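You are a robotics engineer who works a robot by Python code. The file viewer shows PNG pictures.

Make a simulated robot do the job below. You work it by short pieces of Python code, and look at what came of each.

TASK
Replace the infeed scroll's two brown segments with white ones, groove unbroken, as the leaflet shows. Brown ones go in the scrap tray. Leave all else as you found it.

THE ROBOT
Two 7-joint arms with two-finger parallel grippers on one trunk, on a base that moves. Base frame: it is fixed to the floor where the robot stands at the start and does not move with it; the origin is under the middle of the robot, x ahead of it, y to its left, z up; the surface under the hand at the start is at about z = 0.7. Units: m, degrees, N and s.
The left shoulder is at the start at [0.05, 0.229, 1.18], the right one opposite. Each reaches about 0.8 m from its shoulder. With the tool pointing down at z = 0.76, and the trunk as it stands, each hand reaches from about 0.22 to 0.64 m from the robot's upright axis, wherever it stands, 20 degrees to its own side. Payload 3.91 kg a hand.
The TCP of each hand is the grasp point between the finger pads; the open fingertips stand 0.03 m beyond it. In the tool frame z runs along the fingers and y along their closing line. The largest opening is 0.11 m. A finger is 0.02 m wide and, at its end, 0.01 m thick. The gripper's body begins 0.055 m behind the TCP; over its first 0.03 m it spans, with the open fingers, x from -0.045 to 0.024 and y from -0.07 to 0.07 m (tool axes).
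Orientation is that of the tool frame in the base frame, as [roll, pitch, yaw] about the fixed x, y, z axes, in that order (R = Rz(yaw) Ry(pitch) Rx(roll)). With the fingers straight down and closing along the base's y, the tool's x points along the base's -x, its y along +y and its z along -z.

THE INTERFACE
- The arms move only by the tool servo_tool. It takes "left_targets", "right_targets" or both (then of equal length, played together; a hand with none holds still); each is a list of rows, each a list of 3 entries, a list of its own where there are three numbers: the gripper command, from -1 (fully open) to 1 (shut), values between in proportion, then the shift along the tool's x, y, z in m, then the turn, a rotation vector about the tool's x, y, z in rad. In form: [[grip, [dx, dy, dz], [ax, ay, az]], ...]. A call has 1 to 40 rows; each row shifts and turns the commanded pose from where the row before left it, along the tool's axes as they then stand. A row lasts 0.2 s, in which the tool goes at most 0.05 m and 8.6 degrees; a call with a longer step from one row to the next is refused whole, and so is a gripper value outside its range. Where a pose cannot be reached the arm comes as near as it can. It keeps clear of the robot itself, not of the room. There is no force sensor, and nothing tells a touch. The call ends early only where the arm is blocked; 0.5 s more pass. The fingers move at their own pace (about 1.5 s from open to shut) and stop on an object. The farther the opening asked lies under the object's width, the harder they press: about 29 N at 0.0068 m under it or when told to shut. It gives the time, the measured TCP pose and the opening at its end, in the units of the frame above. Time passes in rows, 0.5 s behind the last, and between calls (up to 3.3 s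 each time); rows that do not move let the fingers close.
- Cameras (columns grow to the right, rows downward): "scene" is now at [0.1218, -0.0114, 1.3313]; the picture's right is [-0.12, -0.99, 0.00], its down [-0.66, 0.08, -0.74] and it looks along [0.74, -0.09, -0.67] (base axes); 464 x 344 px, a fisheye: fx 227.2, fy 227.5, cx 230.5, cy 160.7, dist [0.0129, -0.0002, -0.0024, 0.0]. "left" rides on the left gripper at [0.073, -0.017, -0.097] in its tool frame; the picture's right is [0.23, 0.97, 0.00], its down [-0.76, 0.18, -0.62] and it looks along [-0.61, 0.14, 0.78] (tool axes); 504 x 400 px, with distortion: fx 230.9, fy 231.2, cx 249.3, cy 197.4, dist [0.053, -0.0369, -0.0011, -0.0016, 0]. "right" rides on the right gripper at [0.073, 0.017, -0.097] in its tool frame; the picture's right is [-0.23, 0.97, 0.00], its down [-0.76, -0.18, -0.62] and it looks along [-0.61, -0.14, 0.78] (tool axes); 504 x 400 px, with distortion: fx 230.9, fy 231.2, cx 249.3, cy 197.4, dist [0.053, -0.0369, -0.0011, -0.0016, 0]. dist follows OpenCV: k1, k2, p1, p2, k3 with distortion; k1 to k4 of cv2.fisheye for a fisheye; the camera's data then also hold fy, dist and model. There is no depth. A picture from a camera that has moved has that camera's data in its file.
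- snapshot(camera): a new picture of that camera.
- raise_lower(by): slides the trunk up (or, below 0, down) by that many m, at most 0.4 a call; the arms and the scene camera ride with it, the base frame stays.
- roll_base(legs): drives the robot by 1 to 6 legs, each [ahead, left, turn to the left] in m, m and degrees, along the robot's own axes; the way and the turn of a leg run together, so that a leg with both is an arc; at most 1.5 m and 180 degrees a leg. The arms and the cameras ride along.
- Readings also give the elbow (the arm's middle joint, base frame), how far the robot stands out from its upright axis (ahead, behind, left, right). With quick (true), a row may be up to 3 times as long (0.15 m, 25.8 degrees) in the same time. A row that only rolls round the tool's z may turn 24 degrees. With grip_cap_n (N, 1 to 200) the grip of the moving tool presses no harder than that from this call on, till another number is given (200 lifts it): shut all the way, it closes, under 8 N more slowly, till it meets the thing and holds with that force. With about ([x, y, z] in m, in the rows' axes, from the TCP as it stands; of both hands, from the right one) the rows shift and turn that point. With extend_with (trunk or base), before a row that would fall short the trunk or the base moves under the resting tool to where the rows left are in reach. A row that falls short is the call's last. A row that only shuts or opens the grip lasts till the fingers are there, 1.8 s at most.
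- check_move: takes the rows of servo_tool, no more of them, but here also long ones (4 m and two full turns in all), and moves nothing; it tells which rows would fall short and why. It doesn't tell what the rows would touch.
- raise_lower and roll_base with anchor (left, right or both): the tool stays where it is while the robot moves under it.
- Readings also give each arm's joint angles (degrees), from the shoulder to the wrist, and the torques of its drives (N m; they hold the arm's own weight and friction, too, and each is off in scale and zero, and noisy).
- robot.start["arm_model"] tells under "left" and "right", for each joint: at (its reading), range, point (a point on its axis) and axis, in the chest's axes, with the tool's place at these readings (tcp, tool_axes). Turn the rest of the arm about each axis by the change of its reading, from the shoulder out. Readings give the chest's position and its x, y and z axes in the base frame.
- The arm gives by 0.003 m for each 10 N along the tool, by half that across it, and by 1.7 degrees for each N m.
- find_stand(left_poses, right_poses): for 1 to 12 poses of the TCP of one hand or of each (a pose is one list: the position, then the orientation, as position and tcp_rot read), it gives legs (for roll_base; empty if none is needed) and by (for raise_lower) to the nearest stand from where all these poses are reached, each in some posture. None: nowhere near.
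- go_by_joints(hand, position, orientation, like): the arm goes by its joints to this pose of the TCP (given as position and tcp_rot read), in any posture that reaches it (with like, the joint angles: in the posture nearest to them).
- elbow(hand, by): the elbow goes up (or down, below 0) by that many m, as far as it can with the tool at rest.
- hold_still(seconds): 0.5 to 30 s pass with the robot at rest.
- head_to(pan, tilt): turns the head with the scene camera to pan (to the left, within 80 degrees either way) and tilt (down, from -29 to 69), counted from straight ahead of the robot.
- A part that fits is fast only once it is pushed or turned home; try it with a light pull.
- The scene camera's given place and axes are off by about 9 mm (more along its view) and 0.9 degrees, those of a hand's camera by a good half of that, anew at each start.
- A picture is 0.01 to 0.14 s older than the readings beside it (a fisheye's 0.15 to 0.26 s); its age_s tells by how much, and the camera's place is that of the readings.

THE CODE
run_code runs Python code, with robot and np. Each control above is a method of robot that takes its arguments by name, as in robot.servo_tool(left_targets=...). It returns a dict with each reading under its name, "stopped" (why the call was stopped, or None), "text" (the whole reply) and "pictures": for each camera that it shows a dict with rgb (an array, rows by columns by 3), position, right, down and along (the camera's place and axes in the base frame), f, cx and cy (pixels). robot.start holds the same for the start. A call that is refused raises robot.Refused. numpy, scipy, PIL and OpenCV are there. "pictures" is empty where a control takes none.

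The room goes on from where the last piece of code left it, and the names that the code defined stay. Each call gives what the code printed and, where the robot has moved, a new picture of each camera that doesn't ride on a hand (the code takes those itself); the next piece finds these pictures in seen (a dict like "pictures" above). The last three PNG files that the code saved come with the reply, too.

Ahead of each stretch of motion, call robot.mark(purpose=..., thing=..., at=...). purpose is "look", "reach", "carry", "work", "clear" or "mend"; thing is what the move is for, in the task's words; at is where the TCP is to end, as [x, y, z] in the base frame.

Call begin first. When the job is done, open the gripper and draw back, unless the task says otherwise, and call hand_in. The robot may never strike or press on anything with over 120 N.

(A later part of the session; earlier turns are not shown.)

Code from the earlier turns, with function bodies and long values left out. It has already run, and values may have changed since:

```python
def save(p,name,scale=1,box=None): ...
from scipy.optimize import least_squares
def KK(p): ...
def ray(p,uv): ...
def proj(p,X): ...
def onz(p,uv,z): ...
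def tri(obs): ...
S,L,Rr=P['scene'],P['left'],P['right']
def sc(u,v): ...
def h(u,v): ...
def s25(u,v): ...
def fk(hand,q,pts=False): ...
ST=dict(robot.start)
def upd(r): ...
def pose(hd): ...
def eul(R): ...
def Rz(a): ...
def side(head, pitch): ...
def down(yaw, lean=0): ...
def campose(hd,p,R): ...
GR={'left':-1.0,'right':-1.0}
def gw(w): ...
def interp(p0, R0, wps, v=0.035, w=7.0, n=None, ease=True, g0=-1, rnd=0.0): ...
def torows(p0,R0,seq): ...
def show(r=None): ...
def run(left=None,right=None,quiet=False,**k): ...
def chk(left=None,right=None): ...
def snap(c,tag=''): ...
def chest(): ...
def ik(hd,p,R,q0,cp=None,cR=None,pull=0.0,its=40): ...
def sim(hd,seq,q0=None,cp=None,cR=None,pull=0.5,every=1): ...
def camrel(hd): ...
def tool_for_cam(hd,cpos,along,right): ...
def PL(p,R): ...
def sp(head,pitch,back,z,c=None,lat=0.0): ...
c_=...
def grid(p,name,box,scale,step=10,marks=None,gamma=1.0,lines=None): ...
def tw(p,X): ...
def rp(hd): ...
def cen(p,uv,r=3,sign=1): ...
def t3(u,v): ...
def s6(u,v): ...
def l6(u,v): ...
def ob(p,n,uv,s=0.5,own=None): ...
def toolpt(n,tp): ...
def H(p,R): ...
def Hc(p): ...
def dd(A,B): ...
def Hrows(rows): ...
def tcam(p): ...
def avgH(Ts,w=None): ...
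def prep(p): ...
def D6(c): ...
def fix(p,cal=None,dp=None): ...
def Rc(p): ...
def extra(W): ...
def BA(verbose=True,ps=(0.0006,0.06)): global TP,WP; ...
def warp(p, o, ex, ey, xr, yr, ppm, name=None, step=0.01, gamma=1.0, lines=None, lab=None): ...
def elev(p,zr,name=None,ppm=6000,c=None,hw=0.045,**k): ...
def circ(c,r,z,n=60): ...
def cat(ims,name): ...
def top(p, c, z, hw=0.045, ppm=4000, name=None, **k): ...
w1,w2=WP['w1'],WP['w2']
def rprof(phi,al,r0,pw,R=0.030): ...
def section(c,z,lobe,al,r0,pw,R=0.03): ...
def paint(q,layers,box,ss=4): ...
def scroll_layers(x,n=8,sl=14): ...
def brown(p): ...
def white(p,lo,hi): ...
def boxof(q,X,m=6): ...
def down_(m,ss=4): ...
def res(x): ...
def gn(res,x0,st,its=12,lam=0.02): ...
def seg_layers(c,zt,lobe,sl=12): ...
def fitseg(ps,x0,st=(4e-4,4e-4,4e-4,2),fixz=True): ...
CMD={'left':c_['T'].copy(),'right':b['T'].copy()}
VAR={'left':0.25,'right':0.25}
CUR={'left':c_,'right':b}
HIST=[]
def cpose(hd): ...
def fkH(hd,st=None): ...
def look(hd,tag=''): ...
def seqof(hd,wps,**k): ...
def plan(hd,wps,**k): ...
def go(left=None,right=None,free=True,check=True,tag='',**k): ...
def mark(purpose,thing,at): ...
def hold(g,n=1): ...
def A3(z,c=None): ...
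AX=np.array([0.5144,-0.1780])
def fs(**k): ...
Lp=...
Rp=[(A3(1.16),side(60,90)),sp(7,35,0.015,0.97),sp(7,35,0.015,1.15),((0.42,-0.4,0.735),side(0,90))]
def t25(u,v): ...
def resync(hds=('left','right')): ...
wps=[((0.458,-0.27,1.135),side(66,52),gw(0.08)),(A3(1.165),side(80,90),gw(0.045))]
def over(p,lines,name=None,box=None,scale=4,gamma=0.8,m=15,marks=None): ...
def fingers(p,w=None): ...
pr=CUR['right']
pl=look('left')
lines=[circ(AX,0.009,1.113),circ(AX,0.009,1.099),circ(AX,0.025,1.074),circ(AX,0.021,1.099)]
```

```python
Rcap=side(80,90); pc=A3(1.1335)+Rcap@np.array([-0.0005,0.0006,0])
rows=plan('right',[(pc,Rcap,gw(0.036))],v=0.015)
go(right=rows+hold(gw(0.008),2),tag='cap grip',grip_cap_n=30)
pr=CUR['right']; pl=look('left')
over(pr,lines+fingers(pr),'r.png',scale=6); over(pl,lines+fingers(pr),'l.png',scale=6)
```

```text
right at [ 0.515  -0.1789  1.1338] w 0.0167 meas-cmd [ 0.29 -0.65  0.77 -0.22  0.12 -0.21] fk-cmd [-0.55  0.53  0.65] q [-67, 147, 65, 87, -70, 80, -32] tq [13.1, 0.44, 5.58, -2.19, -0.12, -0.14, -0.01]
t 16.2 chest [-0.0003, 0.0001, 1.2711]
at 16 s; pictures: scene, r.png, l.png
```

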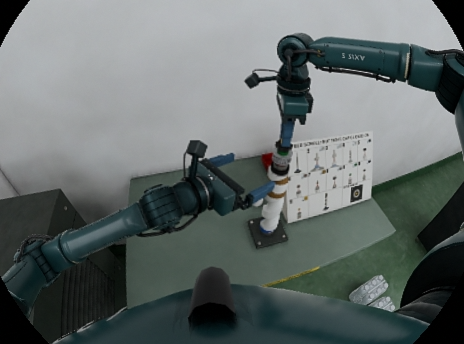

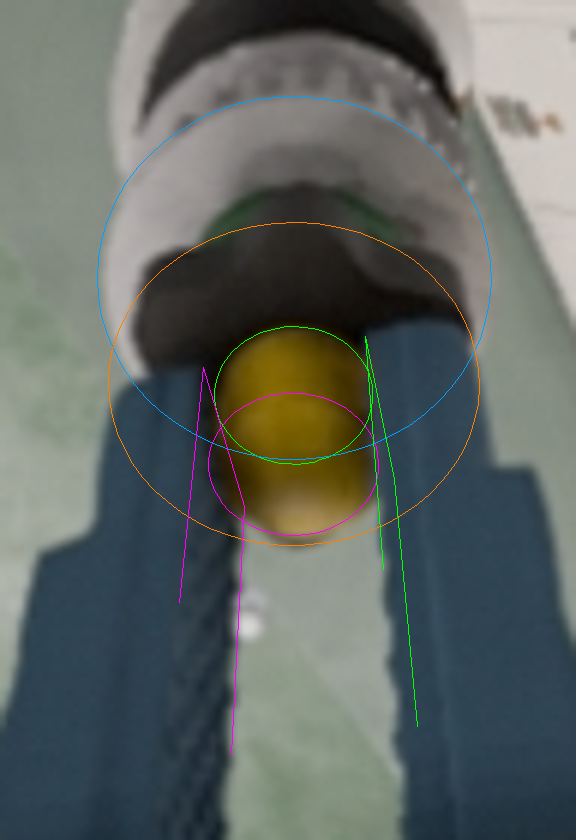

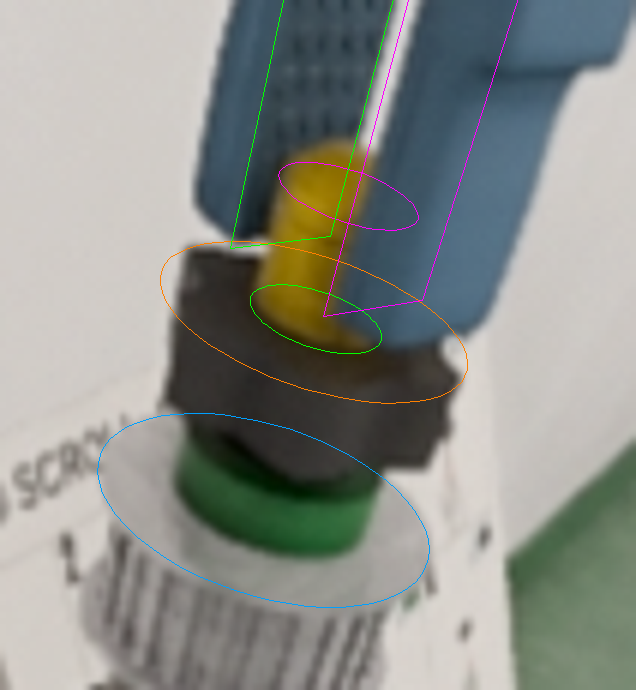

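```python
REF={'cap':dict(seat=CUR['right'],seatL=pl)}
p0,R0=cpose('right')
mark('work',"the scroll's cap",p0+[0,0,0.03])
def line(hd,d,steps,g=None):
    p0,R0=cpose(hd); d=np.array(d,float); d/=np.linalg.norm(d); g=GR[hd] if g is None else g
    return [[float(g),[float(x) for x in R0.T@d*s],[0,0,0]] for s in steps]
go(right=line('right',(0,0,1),[0.003,0.004,0.005,0.008,0.01]),tag='cap up')
pr=CUR['right']; pl=look('left'); REF['cap'].update(up=pr,upL=pl)
over(pr,lines,'r.png',scale=6,box=(190,90,320,240)); over(pl,lines,'l.png',scale=7,box=(220,0,340,130))
```

```text
right at [ 0.5145 -0.1789  1.1638] w 0.0167 meas-cmd [-1.63 -0.14 -0.13  0.03  0.15 -0.01] fk-cmd [-1.31  1.4   0.16] q [-64, 147, 66, 86, -68, 83, -33] tq [13.23, 0.71, 5.65, -2.18, -0.08, 0.02, 0.03]
t 17.6 chest [-0.0002, 0.0001, 1.2711]
at 18 s; pictures: scene, r.png, l.png
```

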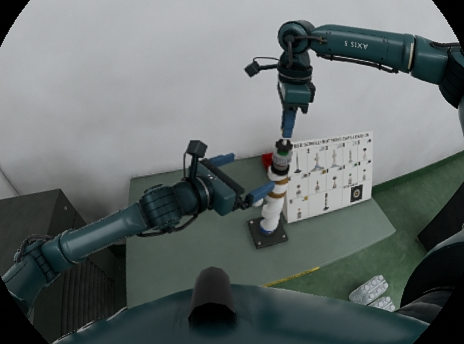

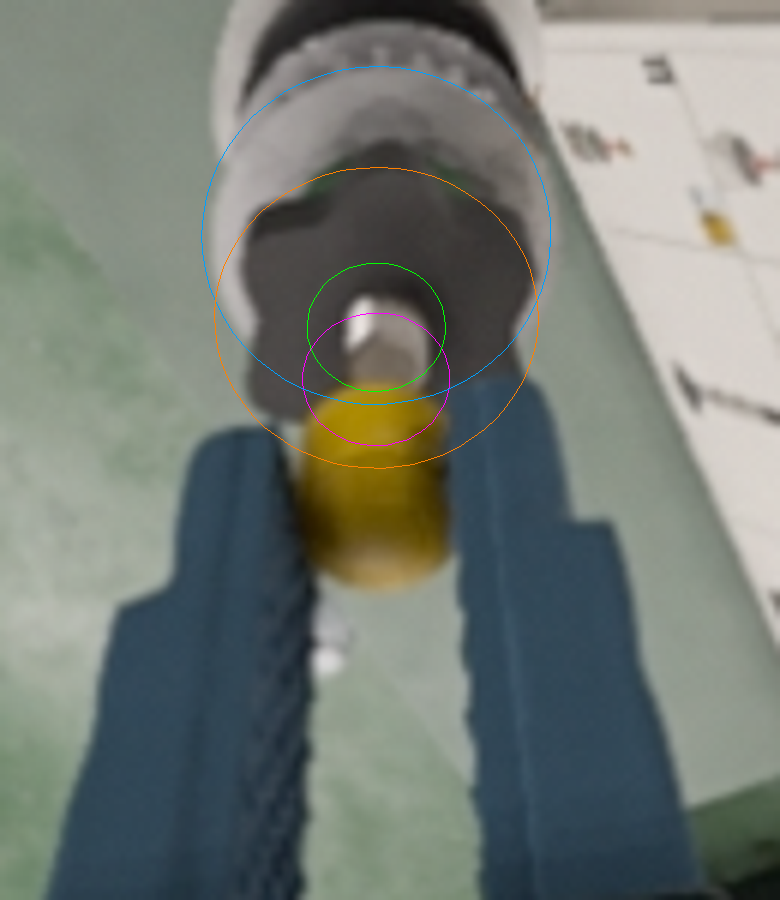

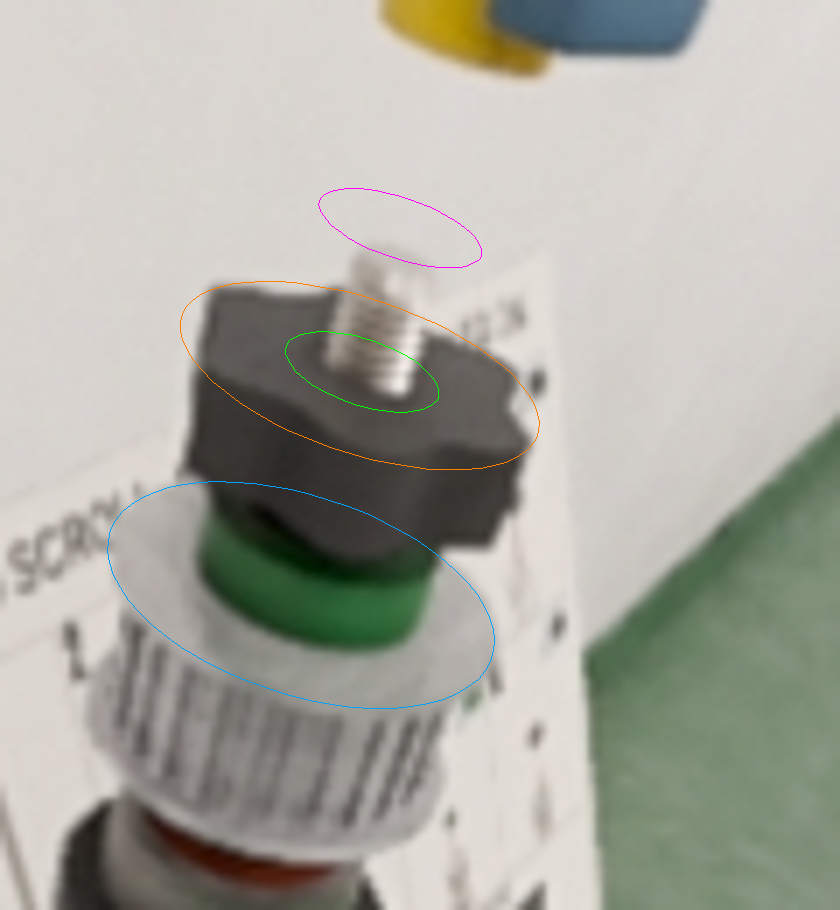

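```python
ZT=0.701
SLOT={'cap':(0.410,-0.430),'nut':(0.475,-0.400),'washer':(0.403,-0.365),'pulley':(0.468,-0.335),'spacer':(0.396,-0.300)}
def chain(hd,*segs):
    # segs: (wps, kwargs) one after the other, as one list of rows
    p,R=cpose(hd); g=GR[hd]; seq=[]
    for wps,k in segs:
        s=interp(p,R,wps,g0=g,**k); seq+=s; p,R,g=s[-1]
    return torows(*cpose(hd),seq),seq
Rp=side(96,90); zc=ZT+0.0343
rows,sq=chain('right',([((0.455,-0.32,1.14),None),(A3(zc+0.10,SLOT['cap']),Rp),(A3(zc+0.015,SLOT['cap']),Rp)],dict(v=0.04,rnd=1.5)),([(A3(zc,SLOT['cap']),Rp)],dict(n=2)))
sim('right',sq,every=3)
mark('carry',"the scroll's cap",A3(zc,SLOT['cap']))
go(right=rows,tag='cap set')
pr=CUR['right']; REF['cap']['set']=pr; save(pr,'r.png',2)
```

```text
0 [ 0.507 -0.196  1.161] [-62. 144.  63.  89. -67.  82. -34.] err 0.0 el [ 0.29 -0.4   1.39]
3 [ 0.466 -0.295  1.138] [-53. 128.  50. 100. -69.  78. -42.] err 0.0 el [ 0.22 -0.46  1.38]
6 [ 0.443 -0.351  1.055] [-53. 122.  37. 103. -76.  66. -51.] err 0.0 el [ 0.2  -0.49  1.36]
9 [ 0.427 -0.389  0.95 ] [-63. 124.  26.  98. -78.  48. -61.] err 0.0 el [ 0.22 -0.48  1.34]
11 [ 0.417 -0.414  0.879] [-65. 142.   0.  94. -45.  21. -86.] err 15.8 el [ 0.28 -0.42  1.36]
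12 [ 0.413 -0.423  0.843] [-65. 138.   0.  96. -54.  19. -82.] err 46.1 el [ 0.27 -0.43  1.35]
13 [ 0.411 -0.428  0.807] [-65. 134.   0.  98. -62.  17. -78.] err 77.9 el [ 0.26 -0.45  1.34]
14 [ 0.41  -0.43   0.769] [-65. 131.   0.  99. -70.  16. -73.] err 111.6 el [ 0.25 -0.46  1.34]
15 [ 0.41 -0.43  0.75] [-65. 129.   0. 100. -74.  15. -71.] err 128.8 el [ 0.24 -0.47  1.34]
16 [ 0.41  -0.43   0.743] [-65. 129.   0. 100. -75.  15. -70.] err 135.6 el [ 0.24 -0.47  1.33]
17 [ 0.41  -0.43   0.735] [-65. 128.   0. 100. -77.  15. -70.] err 142.5 el [ 0.23 -0.47  1.33]
right hand would fall short: row 12, 13, 14, 15, 16, 17, 18 (row 12: joint 1 at its end (1 is at the shoulder); short by 0.014 m and 1.0 degrees; another posture of the arm reaches the last pose; with extend_with the robot looks for a place from which the rows are in reach)
Traceback (most recent call last):
  File "code26", line 14, in <module>
    go(right=rows,tag='cap set')
    ~~^^^^^^^^^^^^^^^^^^^^^^^^^^
  File "code20", line 22, in go
    if 'every row is in reach' not in t: print(t); raise RuntimeError('not in reach')
                                                   ^^^^^^^^^^^^^^^^^^^^^^^^^^^^^^^^^^
RuntimeError: not in reach
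at 18 s; pictures: scene
```

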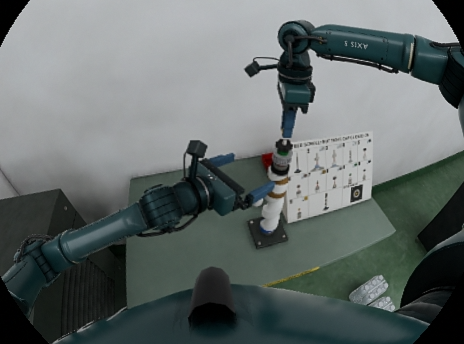

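```python
for via in [(0.36,-0.42,1.03),(0.33,-0.45,1.0),(0.31,-0.42,1.0),(0.30,-0.48,1.02),(0.28,-0.42,0.98),(0.33,-0.52,1.0),(0.35,-0.56,1.02),(0.28,-0.36,0.98)]:
    rows,sq=chain('right',([((0.44,-0.30,1.14),None),(via,None),(A3(zc+0.10,SLOT['cap']),Rp),(A3(zc+0.015,SLOT['cap']),Rp)],dict(v=0.04,rnd=1.5)),([(A3(zc,SLOT['cap']),Rp)],dict(n=2)))
    print(via,len(rows),robot.check_move(right_targets=rows)['text'][:150])
```

```text
(0.36, -0.42, 1.03) 19 right hand would fall short: row 14, 15, 16, 17, 18, 19 (row 14: joint 1 at its end (1 is at the shoulder); short by 0.036 m and 3.0 degrees; another 
(0.33, -0.45, 1.0) 20 right hand would fall short: row 15, 16, 17, 18, 19, 20 (row 15: joint 1 at its end (1 is at the shoulder); short by 0.037 m and 3.0 degrees; another 
(0.31, -0.42, 1.0) 20 right hand would fall short: row 15, 16, 17, 18, 19, 20 (row 15: joint 1 at its end (1 is at the shoulder); short by 0.037 m and 3.0 degrees; another 
(0.3, -0.48, 1.02) 21 right hand would fall short: row 16, 17, 18, 19, 20, 21 (row 16: joint 1 at its end (1 is at the shoulder); short by 0.034 m and 3.0 degrees; another 
(0.28, -0.42, 0.98) 21 right hand would fall short: row 15, 16, 17, 18, 19, 20, 21 (row 15: joint 1 at its end (1 is at the shoulder); short by 0.005 m and 0.0 degrees; anot
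(0.33, -0.52, 1.0) 21 right hand would fall short: row 16, 17, 18, 19, 20, 21 (row 16: joint 1 at its end (1 is at the shoulder); short by 0.037 m and 3.0 degrees; another 
(0.35, -0.56, 1.02) 23 right hand would fall short: row 17, 18, 19, 20, 21, 22, 23 (row 17: joint 1 at its end (1 is at the shoulder); short by 0.01 m and 1.0 degrees; anoth
(0.28, -0.36, 0.98) 20 right hand would fall short: row 15, 16, 17, 18, 19, 20 (row 15: joint 1 at its end (1 is at the shoulder); short by 0.038 m and 3.0 degrees; another
at 18 s; pictures: scene
```

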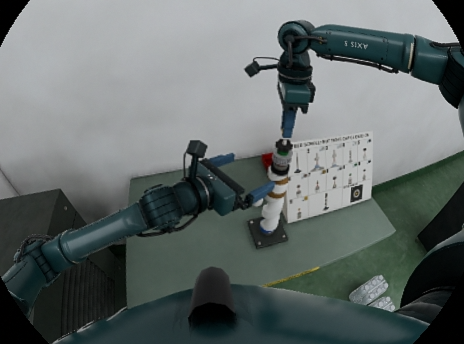

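```python
def jpath(hd,q0,q1,n=9):
    cp,cR=chest()
    for s in np.linspace(0,1,n):
        q=np.array(q0)*(1-s)+np.array(q1)*s; T,RT,o=fk(hd,q,True); print('  ',np.round(cp+cR@T,3),'dir',np.round(cR@RT[:,2],2),'wr',np.round(cp+cR@o[5],2),'el',np.round(cp+cR@o[3],2))
qn=np.array(ST['right_joint angles'])
for ps,pe in [((0.41,-0.35,1.10),(0.40,-0.43,0.86)),((0.36,-0.40,1.05),(0.38,-0.43,0.86))]:
    sq=seqof('right',[(ps,side(85,90))],v=0.03); q=qn
    for p,R,g in sq: q,e=ik('right',p,R,q,pull=0.5)
    for g0 in ([20,50,-30,90,-30,30,-60],[0,60,-10,90,-50,40,-60]):
        q1,e=ik('right',pe,Rp,g0,pull=0.5); print(q.round(),q1.round(),e); jpath('right',q,q1)
```

```text
[-42. 116.  35. 111. -76.  74. -50.] [  32.   68.  -56.   90. -110.   69.  -76.] 0.009767922501507252
   [ 0.41 -0.35  1.1 ] dir [-0. -0. -1.] wr [ 0.41 -0.35  1.29] el [ 0.16 -0.5   1.37]
   [ 0.406 -0.412  1.091] dir [ 0.04 -0.03 -1.  ] wr [ 0.4  -0.41  1.28] el [ 0.13 -0.52  1.36]
   [ 0.394 -0.46   1.071] dir [ 0.06 -0.04 -1.  ] wr [ 0.38 -0.45  1.26] el [ 0.1  -0.53  1.33]
   [ 0.38  -0.493  1.04 ] dir [ 0.06 -0.04 -1.  ] wr [ 0.37 -0.49  1.23] el [ 0.08 -0.54  1.31]
   [ 0.369 -0.508  1.003] dir [ 0.05 -0.02 -1.  ] wr [ 0.36 -0.5   1.19] el [ 0.07 -0.54  1.27]
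   [ 0.365 -0.506  0.961] dir [ 0.03  0.   -1.  ] wr [ 0.36 -0.51  1.15] el [ 0.07 -0.54  1.24]
   [ 0.369 -0.489  0.921] dir [ 0.02  0.02 -1.  ] wr [ 0.37 -0.49  1.11] el [ 0.08 -0.53  1.21]
   [ 0.381 -0.462  0.886] dir [ 0.    0.02 -1.  ] wr [ 0.38 -0.47  1.08] el [ 0.1  -0.52  1.18]
   [ 0.4  -0.43  0.86] dir [ 0.  0. -1.] wr [ 0.4  -0.43  1.05] el [ 0.13 -0.51  1.16]
[-42. 116.  35. 111. -76.  74. -50.] [  21.   63.  -40.   90. -116.   75.  -78.] 0.010586507972790805
   [ 0.41 -0.35  1.1 ] dir [-0. -0. -1.] wr [ 0.41 -0.35  1.29] el [ 0.16 -0.5   1.37]
   [ 0.407 -0.41   1.091] dir [ 0.04 -0.03 -1.  ] wr [ 0.4  -0.4   1.28] el [ 0.13 -0.52  1.35]
   [ 0.397 -0.459  1.073] dir [ 0.06 -0.05 -1.  ] wr [ 0.38 -0.45  1.26] el [ 0.1  -0.53  1.33]
   [ 0.384 -0.492  1.044] dir [ 0.06 -0.05 -1.  ] wr [ 0.37 -0.48  1.23] el [ 0.08 -0.54  1.3 ]
   [ 0.373 -0.509  1.007] dir [ 0.05 -0.04 -1.  ] wr [ 0.36 -0.5   1.2 ] el [ 0.07 -0.54  1.26]
   [ 0.368 -0.51   0.966] dir [ 0.04 -0.02 -1.  ] wr [ 0.36 -0.51  1.16] el [ 0.07 -0.54  1.23]
   [ 0.371 -0.495  0.926] dir [ 0.02 -0.   -1.  ] wr [ 0.37 -0.49  1.12] el [ 0.08 -0.53  1.19]
   [ 0.382 -0.467  0.889] dir [ 0.01  0.01 -1.  ] wr [ 0.38 -0.47  1.08] el [ 0.1  -0.52  1.16]
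   [ 0.4  -0.43  0.86] dir [ 0.  0. -1.] wr [ 0.4  -0.43  1.05] el [ 0.12 -0.5   1.14]
[-34.  99.  23. 117. -88.  77. -54.] [  27.   70.  -54.   94. -111.   68.  -74.] 0.01008576524457451
   [ 0.36 -0.4   1.05] dir [-0. -0. -1.] wr [ 0.36 -0.4   1.24] el [ 0.1  -0.53  1.31]
   [ 0.358 -0.427  1.032] dir [ 0.01  0.   -1.  ] wr [ 0.36 -0.43  1.22] el [ 0.08 -0.54  1.29]
   [ 0.355 -0.446  1.01 ] dir [ 0.02  0.01 -1.  ] wr [ 0.35 -0.45  1.2 ] el [ 0.07 -0.54  1.27]
   [ 0.353 -0.459  0.985] dir [ 0.02  0.01 -1.  ] wr [ 0.35 -0.46  1.18] el [ 0.07 -0.54  1.26]
   [ 0.353 -0.463  0.958] dir [ 0.02  0.02 -1.  ] wr [ 0.35 -0.47  1.15] el [ 0.07 -0.54  1.24]
   [ 0.355 -0.462  0.931] dir [ 0.01  0.03 -1.  ] wr [ 0.35 -0.47  1.12] el [ 0.07 -0.53  1.22]
   [ 0.36  -0.454  0.905] dir [ 0.01  0.03 -1.  ] wr [ 0.36 -0.46  1.09] el [ 0.08 -0.53  1.2 ]
   [ 0.368 -0.443  0.881] dir [ 0.    0.02 -1.  ] wr [ 0.37 -0.45  1.07] el [ 0.1  -0.52  1.18]
   [ 0.38 -0.43  0.86] dir [ 0.  0. -1.] wr [ 0.38 -0.43  1.05] el [ 0.12 -0.51  1.17]
[-34.  99.  23. 117. -88.  77. -54.] [  16.   66.  -37.   94. -115.   73.  -77.] 0.010319687430269777
   [ 0.36 -0.4   1.05] dir [-0. -0. -1.] wr [ 0.36 -0.4   1.24] el [ 0.1  -0.53  1.31]
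   [ 0.359 -0.427  1.033] dir [ 0.02 -0.   -1.  ] wr [ 0.36 -0.43  1.22] el [ 0.08 -0.54  1.29]
   [ 0.357 -0.448  1.013] dir [ 0.03 -0.   -1.  ] wr [ 0.35 -0.45  1.2 ] el [ 0.07 -0.54  1.27]
   [ 0.355 -0.462  0.989] dir [ 0.03 -0.   -1.  ] wr [ 0.35 -0.46  1.18] el [ 0.07 -0.54  1.25]
   [ 0.354 -0.469  0.963] dir [ 0.03  0.01 -1.  ] wr [ 0.35 -0.47  1.15] el [ 0.07 -0.54  1.23]
   [ 0.356 -0.468  0.935] dir [ 0.02  0.01 -1.  ] wr [ 0.35 -0.47  1.13] el [ 0.07 -0.53  1.2 ]
   [ 0.361 -0.46   0.908] dir [ 0.01  0.01 -1.  ] wr [ 0.36 -0.46  1.1 ] el [ 0.08 -0.52  1.18]
   [ 0.369 -0.447  0.883] dir [ 0.    0.01 -1.  ] wr [ 0.37 -0.45  1.07] el [ 0.09 -0.52  1.16]
   [ 0.38 -0.43  0.86] dir [ 0.  0. -1.] wr [ 0.38 -0.43  1.05] el [ 0.11 -0.51  1.14]
at 18 s; pictures: none, as the robot has not moved
```

```python
mark('carry',"the scroll's cap",A3(zc,SLOT['cap']))
go(right=plan('right',[((0.47,-0.25,1.155),None),((0.41,-0.35,1.10),side(85,90))],v=0.04,rnd=1))
r=upd(robot.go_by_joints(hand='right',position=[0.41,-0.43,0.86],orientation=[float(x) for x in eul(Rp)],like=[32,66,-56,90,-110,69,-76])); show()
CMD['right']=H([0.41,-0.43,0.86],Rp); resync(['right'])
assert not r['stopped']
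rows,sq=chain('right',([(A3(zc+0.012,SLOT['cap']),Rp)],dict(v=0.04)),([(A3(zc,SLOT['cap']),Rp)],dict(n=2)))
go(right=rows,tag='cap set')
pr=CUR['right']; REF['cap']['set']=pr; save(pr,'r.png',2)
```

```text
right at [ 0.411  -0.3499  1.1006] w 0.0167 meas-cmd [2.71 0.19 1.64 0.3  0.29 0.05] fk-cmd [ 1.39 -0.27  0.75] q [-48, 114, 43, 110, -77, 78, -50] tq [8.21, 5.38, 5.67, -1.69, -0.06, -0.03, 0.02]
t 19.4 chest [-0.0001, 0.0002, 1.2709]
Traceback (most recent call last):
  File "code29", line 4, in <module>
    r=upd(robot.go_by_joints(hand='right',position=[0.41,-0.43,0.86],orientation=[float(x) for x in eul(Rp)],like=[32,66,-56,90,-110,69,-76])); show()
          ~~~~~~~~~~~~~~~~~~^^^^^^^^^^^^^^^^^^^^^^^^^^^^^^^^^^^^^^^^^^^^^^^^^^^^^^^^^^^^^^^^^^^^^^^^^^^^^^^^^^^^^^^^^^^^^^^^^^^^^^^^^^^^^^^^^
Refused: it found no way there; nothing moved
at 19 s; pictures: scene
```

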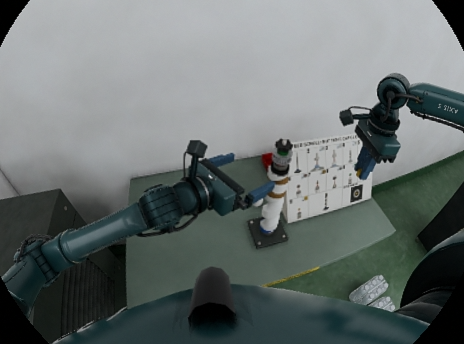

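```python
qn=np.array(ST['right_joint angles']); done=False
for pe,g0 in [((0.40,-0.43,0.88),[15,60,-35,90,-115,72,-77]),((0.39,-0.43,0.90),[0,62,-15,95,-120,80,-80]),((0.38,-0.43,0.92),[30,75,-50,95,-105,72,-70]),((0.38,-0.43,0.92),[-20,75,10,100,-110,75,-70])]:
    q1,e=ik('right',pe,Rp,g0,pull=0.2); print(pe,q1.round(),e)
    try:
        r=upd(robot.go_by_joints(hand='right',position=list(pe),orientation=[float(x) for x in eul(Rp)],like=[float(x) for x in q1])); done=True; break
    except robot.Refused as ex_: print(ex_)
if done:
    show(); CMD['right']=H(pe,Rp); resync(['right'])
```

```text
(0.4, -0.43, 0.88) [  19.   64.  -35.   93. -116.   79.  -78.] 0.0009724926947105592
it found no way there; nothing moved
(0.39, -0.43, 0.9) [   9.   60.  -18.   97. -120.   87.  -81.] 0.0023184981076074525
left [ 0.4404 -0.0661  1.086 ] [179.7 -75.2 -54.5] w 0.11 q [  44.   30.  -68.  118. -164.   35.   38.] el [0.25 0.37 1.08]
right [ 0.3918 -0.4305  0.9007] [-179.8    0.    96. ] w 0.0167 q [  12.   61.  -21.   97. -119.   86.  -80.] el [ 0.1  -0.5   1.12]
t 22.3 stopped None chest [-0.0001, 0.0003, 1.2708] [-0.0004, -0.0026, 0.3]
right moved [ 1.64 -0.65  0.98  0.01  0.15 -0.03]
at 22 s; pictures: scene
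```

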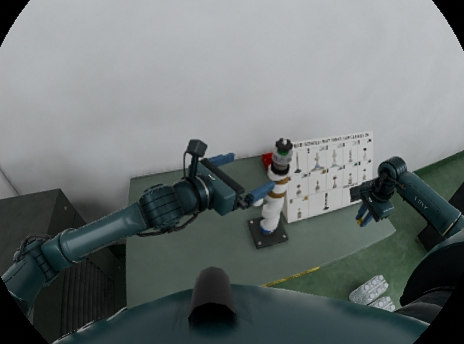

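```python
rows,sq=chain('right',([(A3(zc+0.05,SLOT['cap']),Rp),(A3(zc+0.012,SLOT['cap']),Rp)],dict(v=0.04,rnd=1)),([(A3(zc+0.001,SLOT['cap']),Rp)],dict(n=2)))
go(right=rows,tag='cap set')
pr=CUR['right']; REF['cap']['set']=pr; save(pr,'r.png',2)
over(pr,[circ(SLOT['cap'],0.0095,ZT)],'l.png',scale=6,box=(190,90,320,240))
```

```text
right at [ 0.4094 -0.43    0.7363] w 0.0167 meas-cmd [-1.14  0.02 -0.03  0.2  -0.15 -0.09] fk-cmd [-0.92  0.    0.7 ] q [17, 43, -31, 65, -130, 68, -92] tq [7.91, 7.4, 3.92, 3.28, 0.01, -0.02, -0.05]
t 24.1 chest [-0.0001, 0.0002, 1.2715]
at 24 s; pictures: scene, r.png, l.png
```

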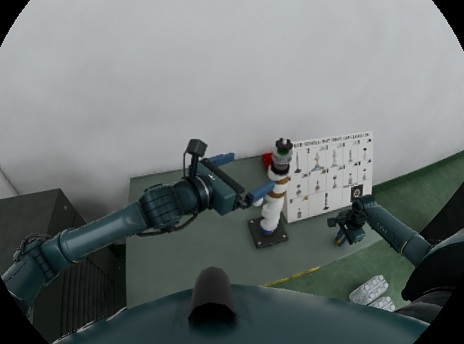

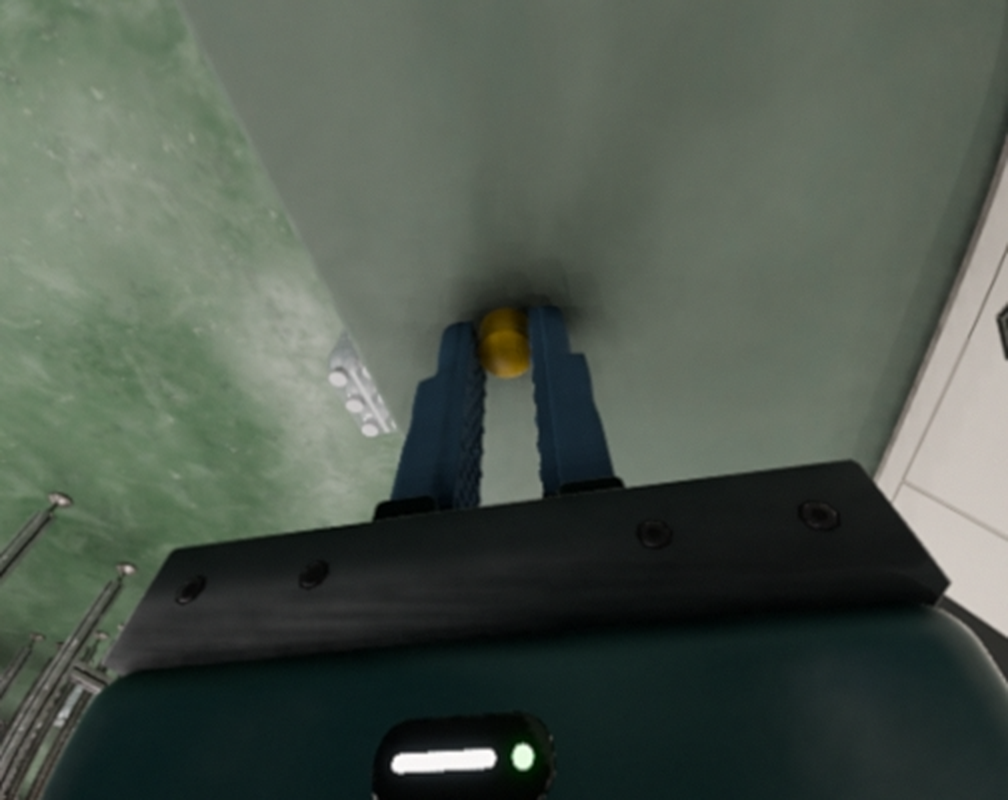

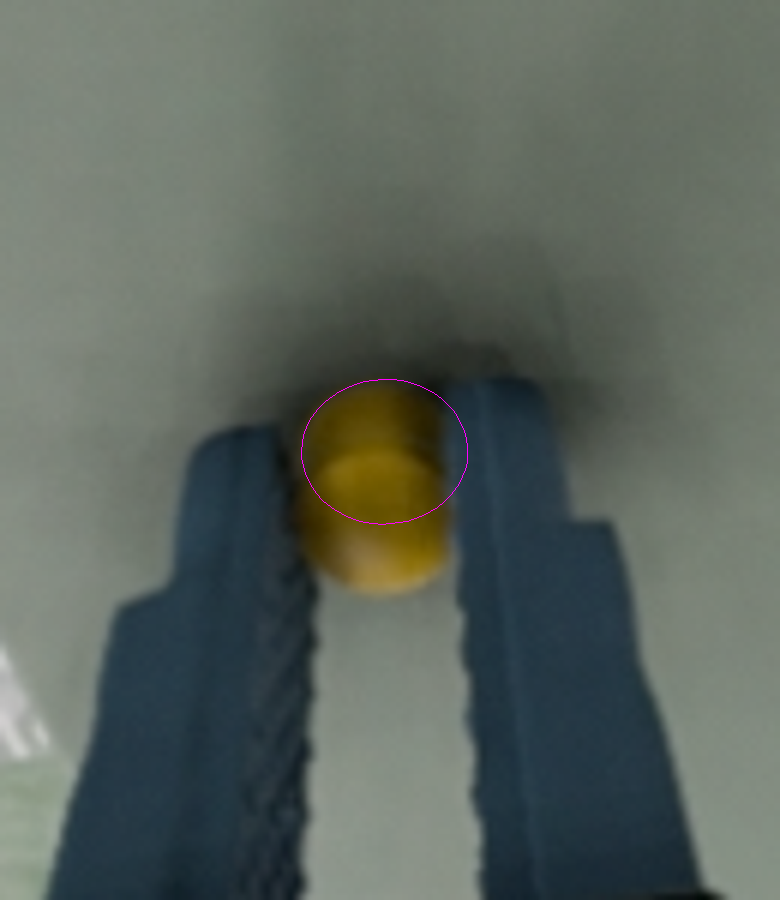

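```python
mark('clear',"the scroll's cap",A3(zc+0.06,SLOT['cap']))
go(right=line('right',(0,0,-1),[0.001])+hold(gw(0.036)),tag='cap free',free=False)
p2=CUR['right']; REF['cap']['free']=p2
cat([over(p,[circ(SLOT['cap'],0.0095,ZT)],None,scale=10,box=(220,135,290,205)) for p in(pr,p2)],'l.png')
```

```text
right at [ 0.4094 -0.43    0.7353] w 0.0358 meas-cmd [ 0.51 -0.35 -1.06  0.09 -0.08 -0.01] fk-cmd [-0.6   0.38  0.15] q [17, 43, -32, 64, -130, 68, -93] tq [7.79, 6.75, 3.87, 3.49, -0.1, -0.06, -0.02]
t 24.7 chest [-0.0002, 0.0002, 1.2715]
at 25 s; pictures: scene, l.png
```

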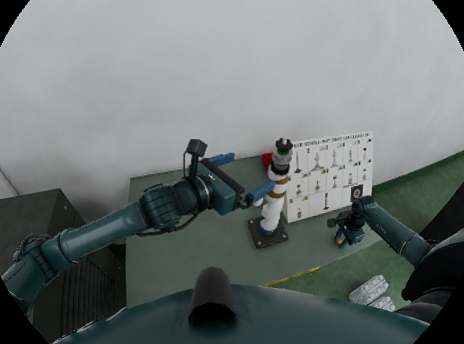

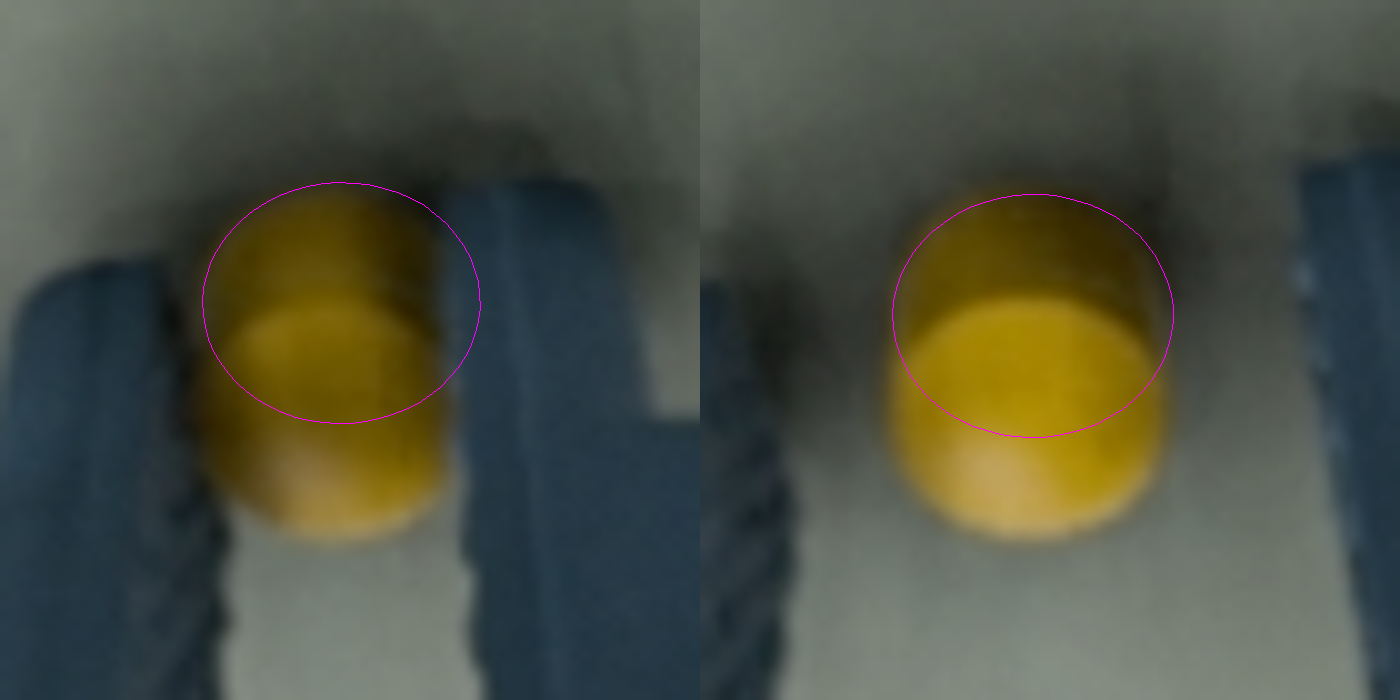

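```python
ZT=0.7005
pu=REF['cap']['up']
def contour_fit(p,pts_fn,x0,st,feat=None,w=2.5,its=3,sign=0,sel=None):
    # move a 3-D curve (pts_fn(x) -> N x 3) so that it lies on picture edges
    q=fix(p) if 'C0' in p else p
    g=(feat(p['rgb'].astype(np.float32)) if feat else p['rgb'].astype(np.float32).mean(2)).astype(np.float32); x=np.array(x0,float);st=np.array(st,float)
    from scipy.ndimage import map_coordinates
    for it in range(its):
        uv=proj(q,pts_fn(x)); t=np.gradient(uv,axis=0); t/=np.linalg.norm(t,axis=1)[:,None]+1e-12; n=np.c_[t[:,1],-t[:,0]]
        s=np.arange(-w-0.5,w+0.51,0.125); 
        pr_=np.mean([map_coordinates(g,[uv[:,1,None]+n[:,1,None]*s+k*t[:,1,None],uv[:,0,None]+n[:,0,None]*s+k*t[:,0,None]],order=3,mode='nearest') for k in(-0.7,0,0.7)],axis=0)
        d=pr_[:,8:]-pr_[:,:-8]; ss=s[4:-4]; d=np.abs(d) if sign==0 else d*sign
        k=d.argmax(1); mag=d.max(1); ok=(k>0)&(k<len(ss)-1)&(mag>0.25*np.percentile(mag,75))
        if sel is not None: ok&=sel
        E=uv+n*ss[k][:,None]
        f=lambda y:(((proj(q,pts_fn(x+y*st))-E)*n).sum(1))[ok]
        so=least_squares(lambda y:np.r_[f(y),y*0.01],np.zeros(len(x)),loss='cauchy',f_scale=0.3,diff_step=None); x=x+so.x*st
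    return x,np.median(np.abs(so.fun[:-len(x)])),int(ok.sum()),E[ok]
def star(c,z,a0,r1,r2,n=120):
    t=np.linspace(0,2*np.pi,n); r=(r1+r2)/2+(r1-r2)/2*np.cos(6*(t-np.radians(a0))); return np.c_[c[0]+r*np.cos(t),c[1]+r*np.sin(t),np.full(n,z)]
cat([top(p,AX,1.0995,0.03,10000,gamma=0.6) for p in(pu,HIST[2])],'l.png'); print([p['tag'] for p in HIST])
for psi in(-40,-100):
    wps=[(A3(0.80,SLOT['cap']),None,None),((0.44,-0.36,1.02),side(96+(psi-96)*0.45,90),None),((0.47,-0.28,1.15),side(96+(psi-96)*0.8,90),gw(0.06)),(A3(1.155),side(psi,90),gw(0.06))]
    sq=seqof('right',wps,v=0.04,w=8.3,rnd=1.5); print(len(sq)); sim('right',sq,every=4); chk(right=torows(*cpose('right'),sq))
```

```text
['', '', 'cap hover', 'cap grip', 'cap up', '', '', 'cap set', 'cap free']
19
0 [ 0.41  -0.43   0.755] [  16.   46.  -32.   69. -129.   70.  -90.] err 0.0 el [ 0.13 -0.44  1.06]
4 [ 0.422 -0.403  0.886] [  19.   55.  -28.   92. -123.   87.  -55.] err 0.0 el [ 0.13 -0.48  1.1 ]
8 [ 0.438 -0.364  1.004] [  34.   57.  -30.  101. -115.  103.  -12.] err 0.0 el [ 0.17 -0.48  1.13]
12 [ 0.458 -0.311  1.1  ] [  58.   54.  -44.  102. -105.  112.   32.] err 0.0 el [ 0.23 -0.47  1.18]
16 [ 0.494 -0.225  1.153] [ 81.  42. -64.  93. -96. 110.  76.] err 0.0 el [ 0.29 -0.42  1.24]
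18 [ 0.514 -0.178  1.155] [ 87.  35. -72.  86. -94. 106.  91.] err 0.0 el [ 0.32 -0.39  1.26]
every row is in reach
27
0 [ 0.41  -0.43   0.755] [  17.   46.  -32.   69. -129.   69.  -90.] err 0.0 el [ 0.13 -0.44  1.06]
4 [ 0.418 -0.412  0.857] [  18.   54.  -28.   88. -124.   83.  -58.] err 0.0 el [ 0.13 -0.47  1.09]
8 [ 0.429 -0.386  0.937] [  24.   56.  -28.   97. -120.   94.  -19.] err 0.0 el [ 0.14 -0.48  1.11]
12 [ 0.44  -0.36   1.016] [  38.   57.  -33.  102. -113.  104.   20.] err 0.0 el [ 0.17 -0.48  1.14]
16 [ 0.454 -0.324  1.079] [  55.   56.  -44.  102. -106.  109.   60.] err 0.0 el [ 0.21 -0.48  1.18]
20 [ 0.469 -0.284  1.138] [ 74.  53. -58.  99. -97. 110.  99.] err 0.0 el [ 0.25 -0.46  1.23]
24 [ 0.501 -0.209  1.153] [ 88.  41. -73.  91. -92. 105. 138.] err 0.0 el [ 0.3  -0.42  1.27]
26 [ 0.514 -0.178  1.155] [ 92.  36. -79.  86. -89. 102. 151.] err 0.0 el [ 0.31 -0.39  1.28]
every row is in reach
at 25 s; pictures: scene, l.png
```

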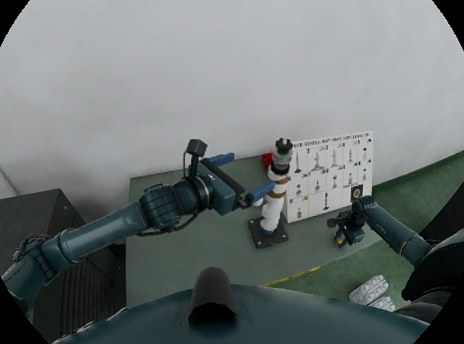

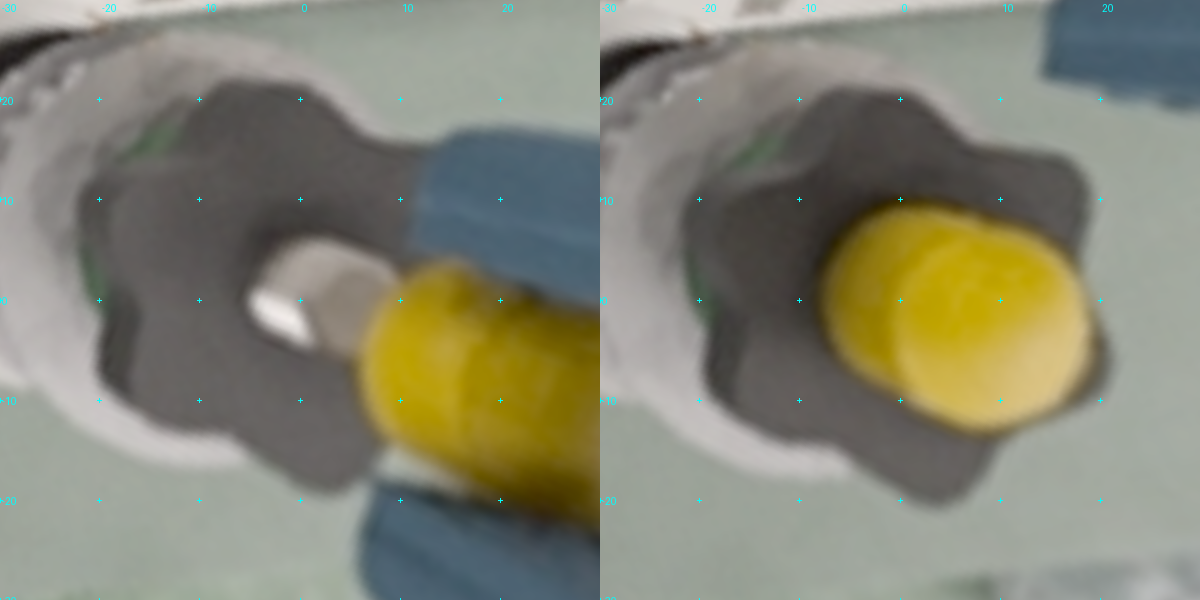

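```python
psi=-110
def yawpath(pts,a0,a1,gs,fr):
    return [(p,side(a0+(a1-a0)*f,90),g) for p,f,g in zip(pts,fr,gs)]
wps=yawpath([A3(0.775,SLOT['cap']),(0.425,-0.39,0.95),(0.455,-0.32,1.10),(0.485,-0.25,1.158),A3(1.152)],96,psi,[None,gw(0.045),gw(0.06),gw(0.06),gw(0.06)],[0,0.35,0.7,0.88,1])
rows=plan('right',wps,v=0.04,w=8.4,rnd=1.2); print(len(rows))
mark('reach',"the scroll's nut",A3(1.115))
go(right=rows,tag='nut hover')
pr=CUR['right']; pl=look('left')
lines=[star(AX,1.0995,10,0.021,0.017),circ(AX,0.005,1.109),circ(AX,0.025,1.074)]
over(pr,lines+fingers(pr),'r.png',scale=6,gamma=0.6); over(pl,lines+fingers(pr),'l.png',scale=6)
print(ST['text'])
```

```text
27
right at [ 0.5152 -0.1777  1.1521] w 0.0598 meas-cmd [ 1.49  0.52  0.14 -0.04 -0.14  0.23] fk-cmd [ 1.06  0.56 -0.36] q [88, 35, -74, 86, -93, 104, 161] tq [12.92, -0.27, 6.04, 0.67, -0.2, -0.09, -0.01]
t 30.6 chest [0.0008, -0.0004, 1.2731]
time_s: 30.6
left_position: [0.4403, -0.0663, 1.0861]
left_tcp_rot: [179.7, -75.2, -54.6]
left_grip_width: 0.11
left_joint angles: [43.8, 29.7, -68.0, 118.0, -164.5, 35.1, 37.7]
left_joint torques: [11.03, -0.66, 8.29, 2.14, -0.23, -0.87, -0.03]
left_elbow: [0.2467, 0.3655, 1.0752]
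right_position: [0.5156, -0.178, 1.1512]
right_tcp_rot: [-179.9, 0.0, -109.7]
right_grip_width: 0.0598
right_joint angles: [87.8, 34.7, -74.2, 86.1, -92.9, 104.3, 160.6]
right_joint torques: [12.92, -0.27, 6.04, 0.67, -0.2, -0.09, -0.01]
right_elbow: [0.3195, -0.3891, 1.2661]
right joints allow a turn about the tool's z of: [10.0, -330.0]
trunk travel left (down, up): [-0.491, 0.012]
robot x, y, heading: [-0.0004, -0.0026, 0.3]
stands out: [0.576, 0.295, 0.432, 0.46]
chest position: [0.0008, -0.0004, 1.2731]
chest axes: [[1.0, 0.0, 0.0], [0.0, 1.0, 0.0001], [0.0, -0.0001, 1.0]]
head pan, tilt: [-7.0, 41.9]
at 31 s; pictures: scene, r.png, l.png
```

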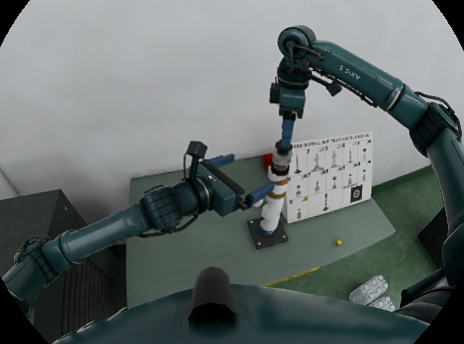

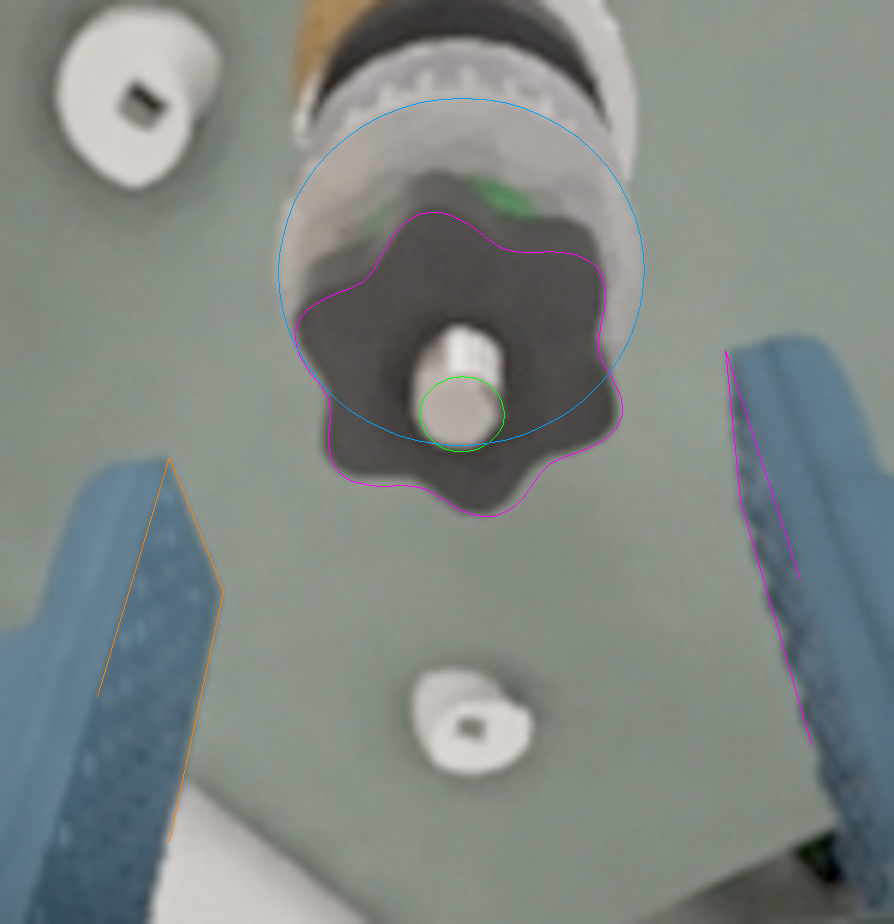

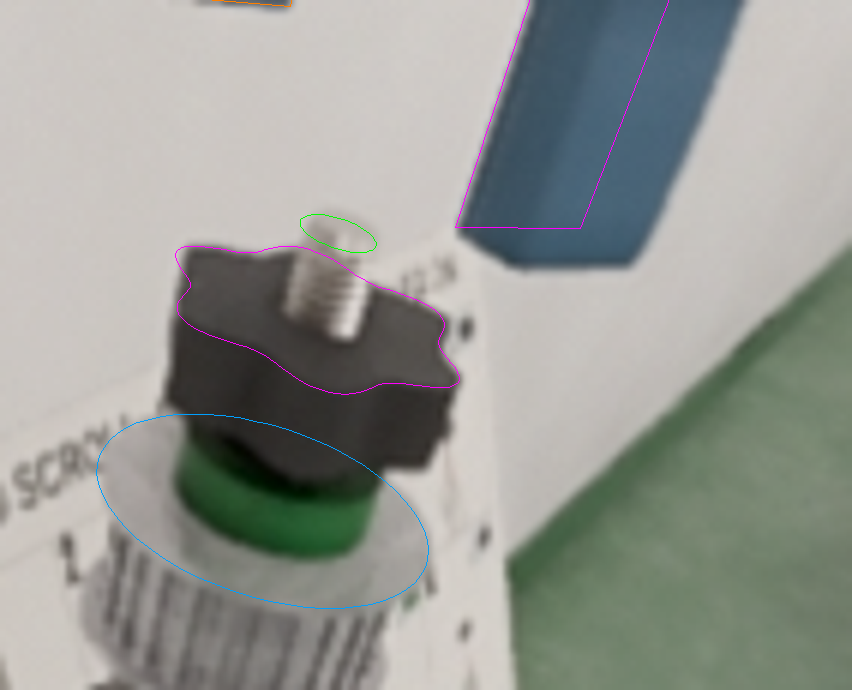

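```python
t=np.linspace(0,360,120); sel=np.abs((t-70+180)%360-180)<100
x,m,n,E=contour_fit(pr,lambda x:star(x[:2],1.0995,x[2],x[3],x[4]),[*AX,10,0.021,0.017],[1e-3,1e-3,2,1e-3,1e-3],sel=sel); print(x,m,n)
NUT=x.copy(); cn=(x[:2]+AX)/2 if np.linalg.norm(x[:2]-AX)<0.002 else AX; psi=x[2]-120; print(cn,psi)
REF['nut']=dict(hover=pr,hoverL=pl)
Rn=side(psi,90)
rows,sq=chain('right',([(A3(1.116,cn),Rn,gw(0.052))],dict(v=0.018)))
go(right=rows+hold(1.0),tag='nut grip',grip_cap_n=40)
REF['nut']['seat']=CUR['right']; REF['nut']['seatL']=look('left')
def screw(hd,deg,rise,step=20):
    n=int(np.ceil(abs(deg)/step)); return [[GR[hd],[0,0,-rise/n],[0,0,-np.radians(deg)/n]] for _ in range(n)]
assert 0.03<ST['right_grip_width']<0.04
mark('work',"the scroll's nut",A3(1.117))
def turn(hd,deg,rise,step=8.4,**k):
    return go(**{hd:screw(hd,deg,rise,step)},free=False,**k)
go(right=screw('right',24,0.0001,8)+screw('right',96,0.0005,8.4),free=False,tag='nut 120')
pr=CUR['right']; pl=look('left')
cat([over(p,lines,None,scale=7,box=(230,10,330,120)) for p in(REF['nut']['seatL'],pl)],'l.png')
cat([over(p,lines,None,scale=6,box=(195,90,315,220),gamma=0.6) for p in(REF['nut']['seat'],pr)],'r.png')
```

```text
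[ 0.5144 -0.1788  7.0337  0.0211  0.0168] 0.031192175823758904 67
[ 0.5144 -0.1784] -112.96630154346333
right at [ 0.5143 -0.1783  1.1151] w 0.0398 meas-cmd [-0.2   0.19 -2.29 -0.25 -0.08 -0.19] fk-cmd [-0.81 -0.89 -1.07] q [86, 36, -78, 88, -94, 100, 164] tq [13.0, -0.95, 6.42, 1.79, 0.85, 0.27, 0.01]
t 32.7 chest [0.0001, -0.0016, 1.2686]
right at [ 0.5143 -0.1783  1.1157] w 0.0398 meas-cmd [-0.73  0.67 -1.47  0.19 -0.18 -0.11] fk-cmd [-0.71 -0.67 -1.49] q [87, 36, -78, 88, -93, 99, 44] tq [12.11, -1.54, 5.61, 2.0, 1.15, 0.52, -0.05]
t 36.1 chest [0.0002, -0.0017, 1.2686]
at 36 s; pictures: scene, l.png, r.png
```

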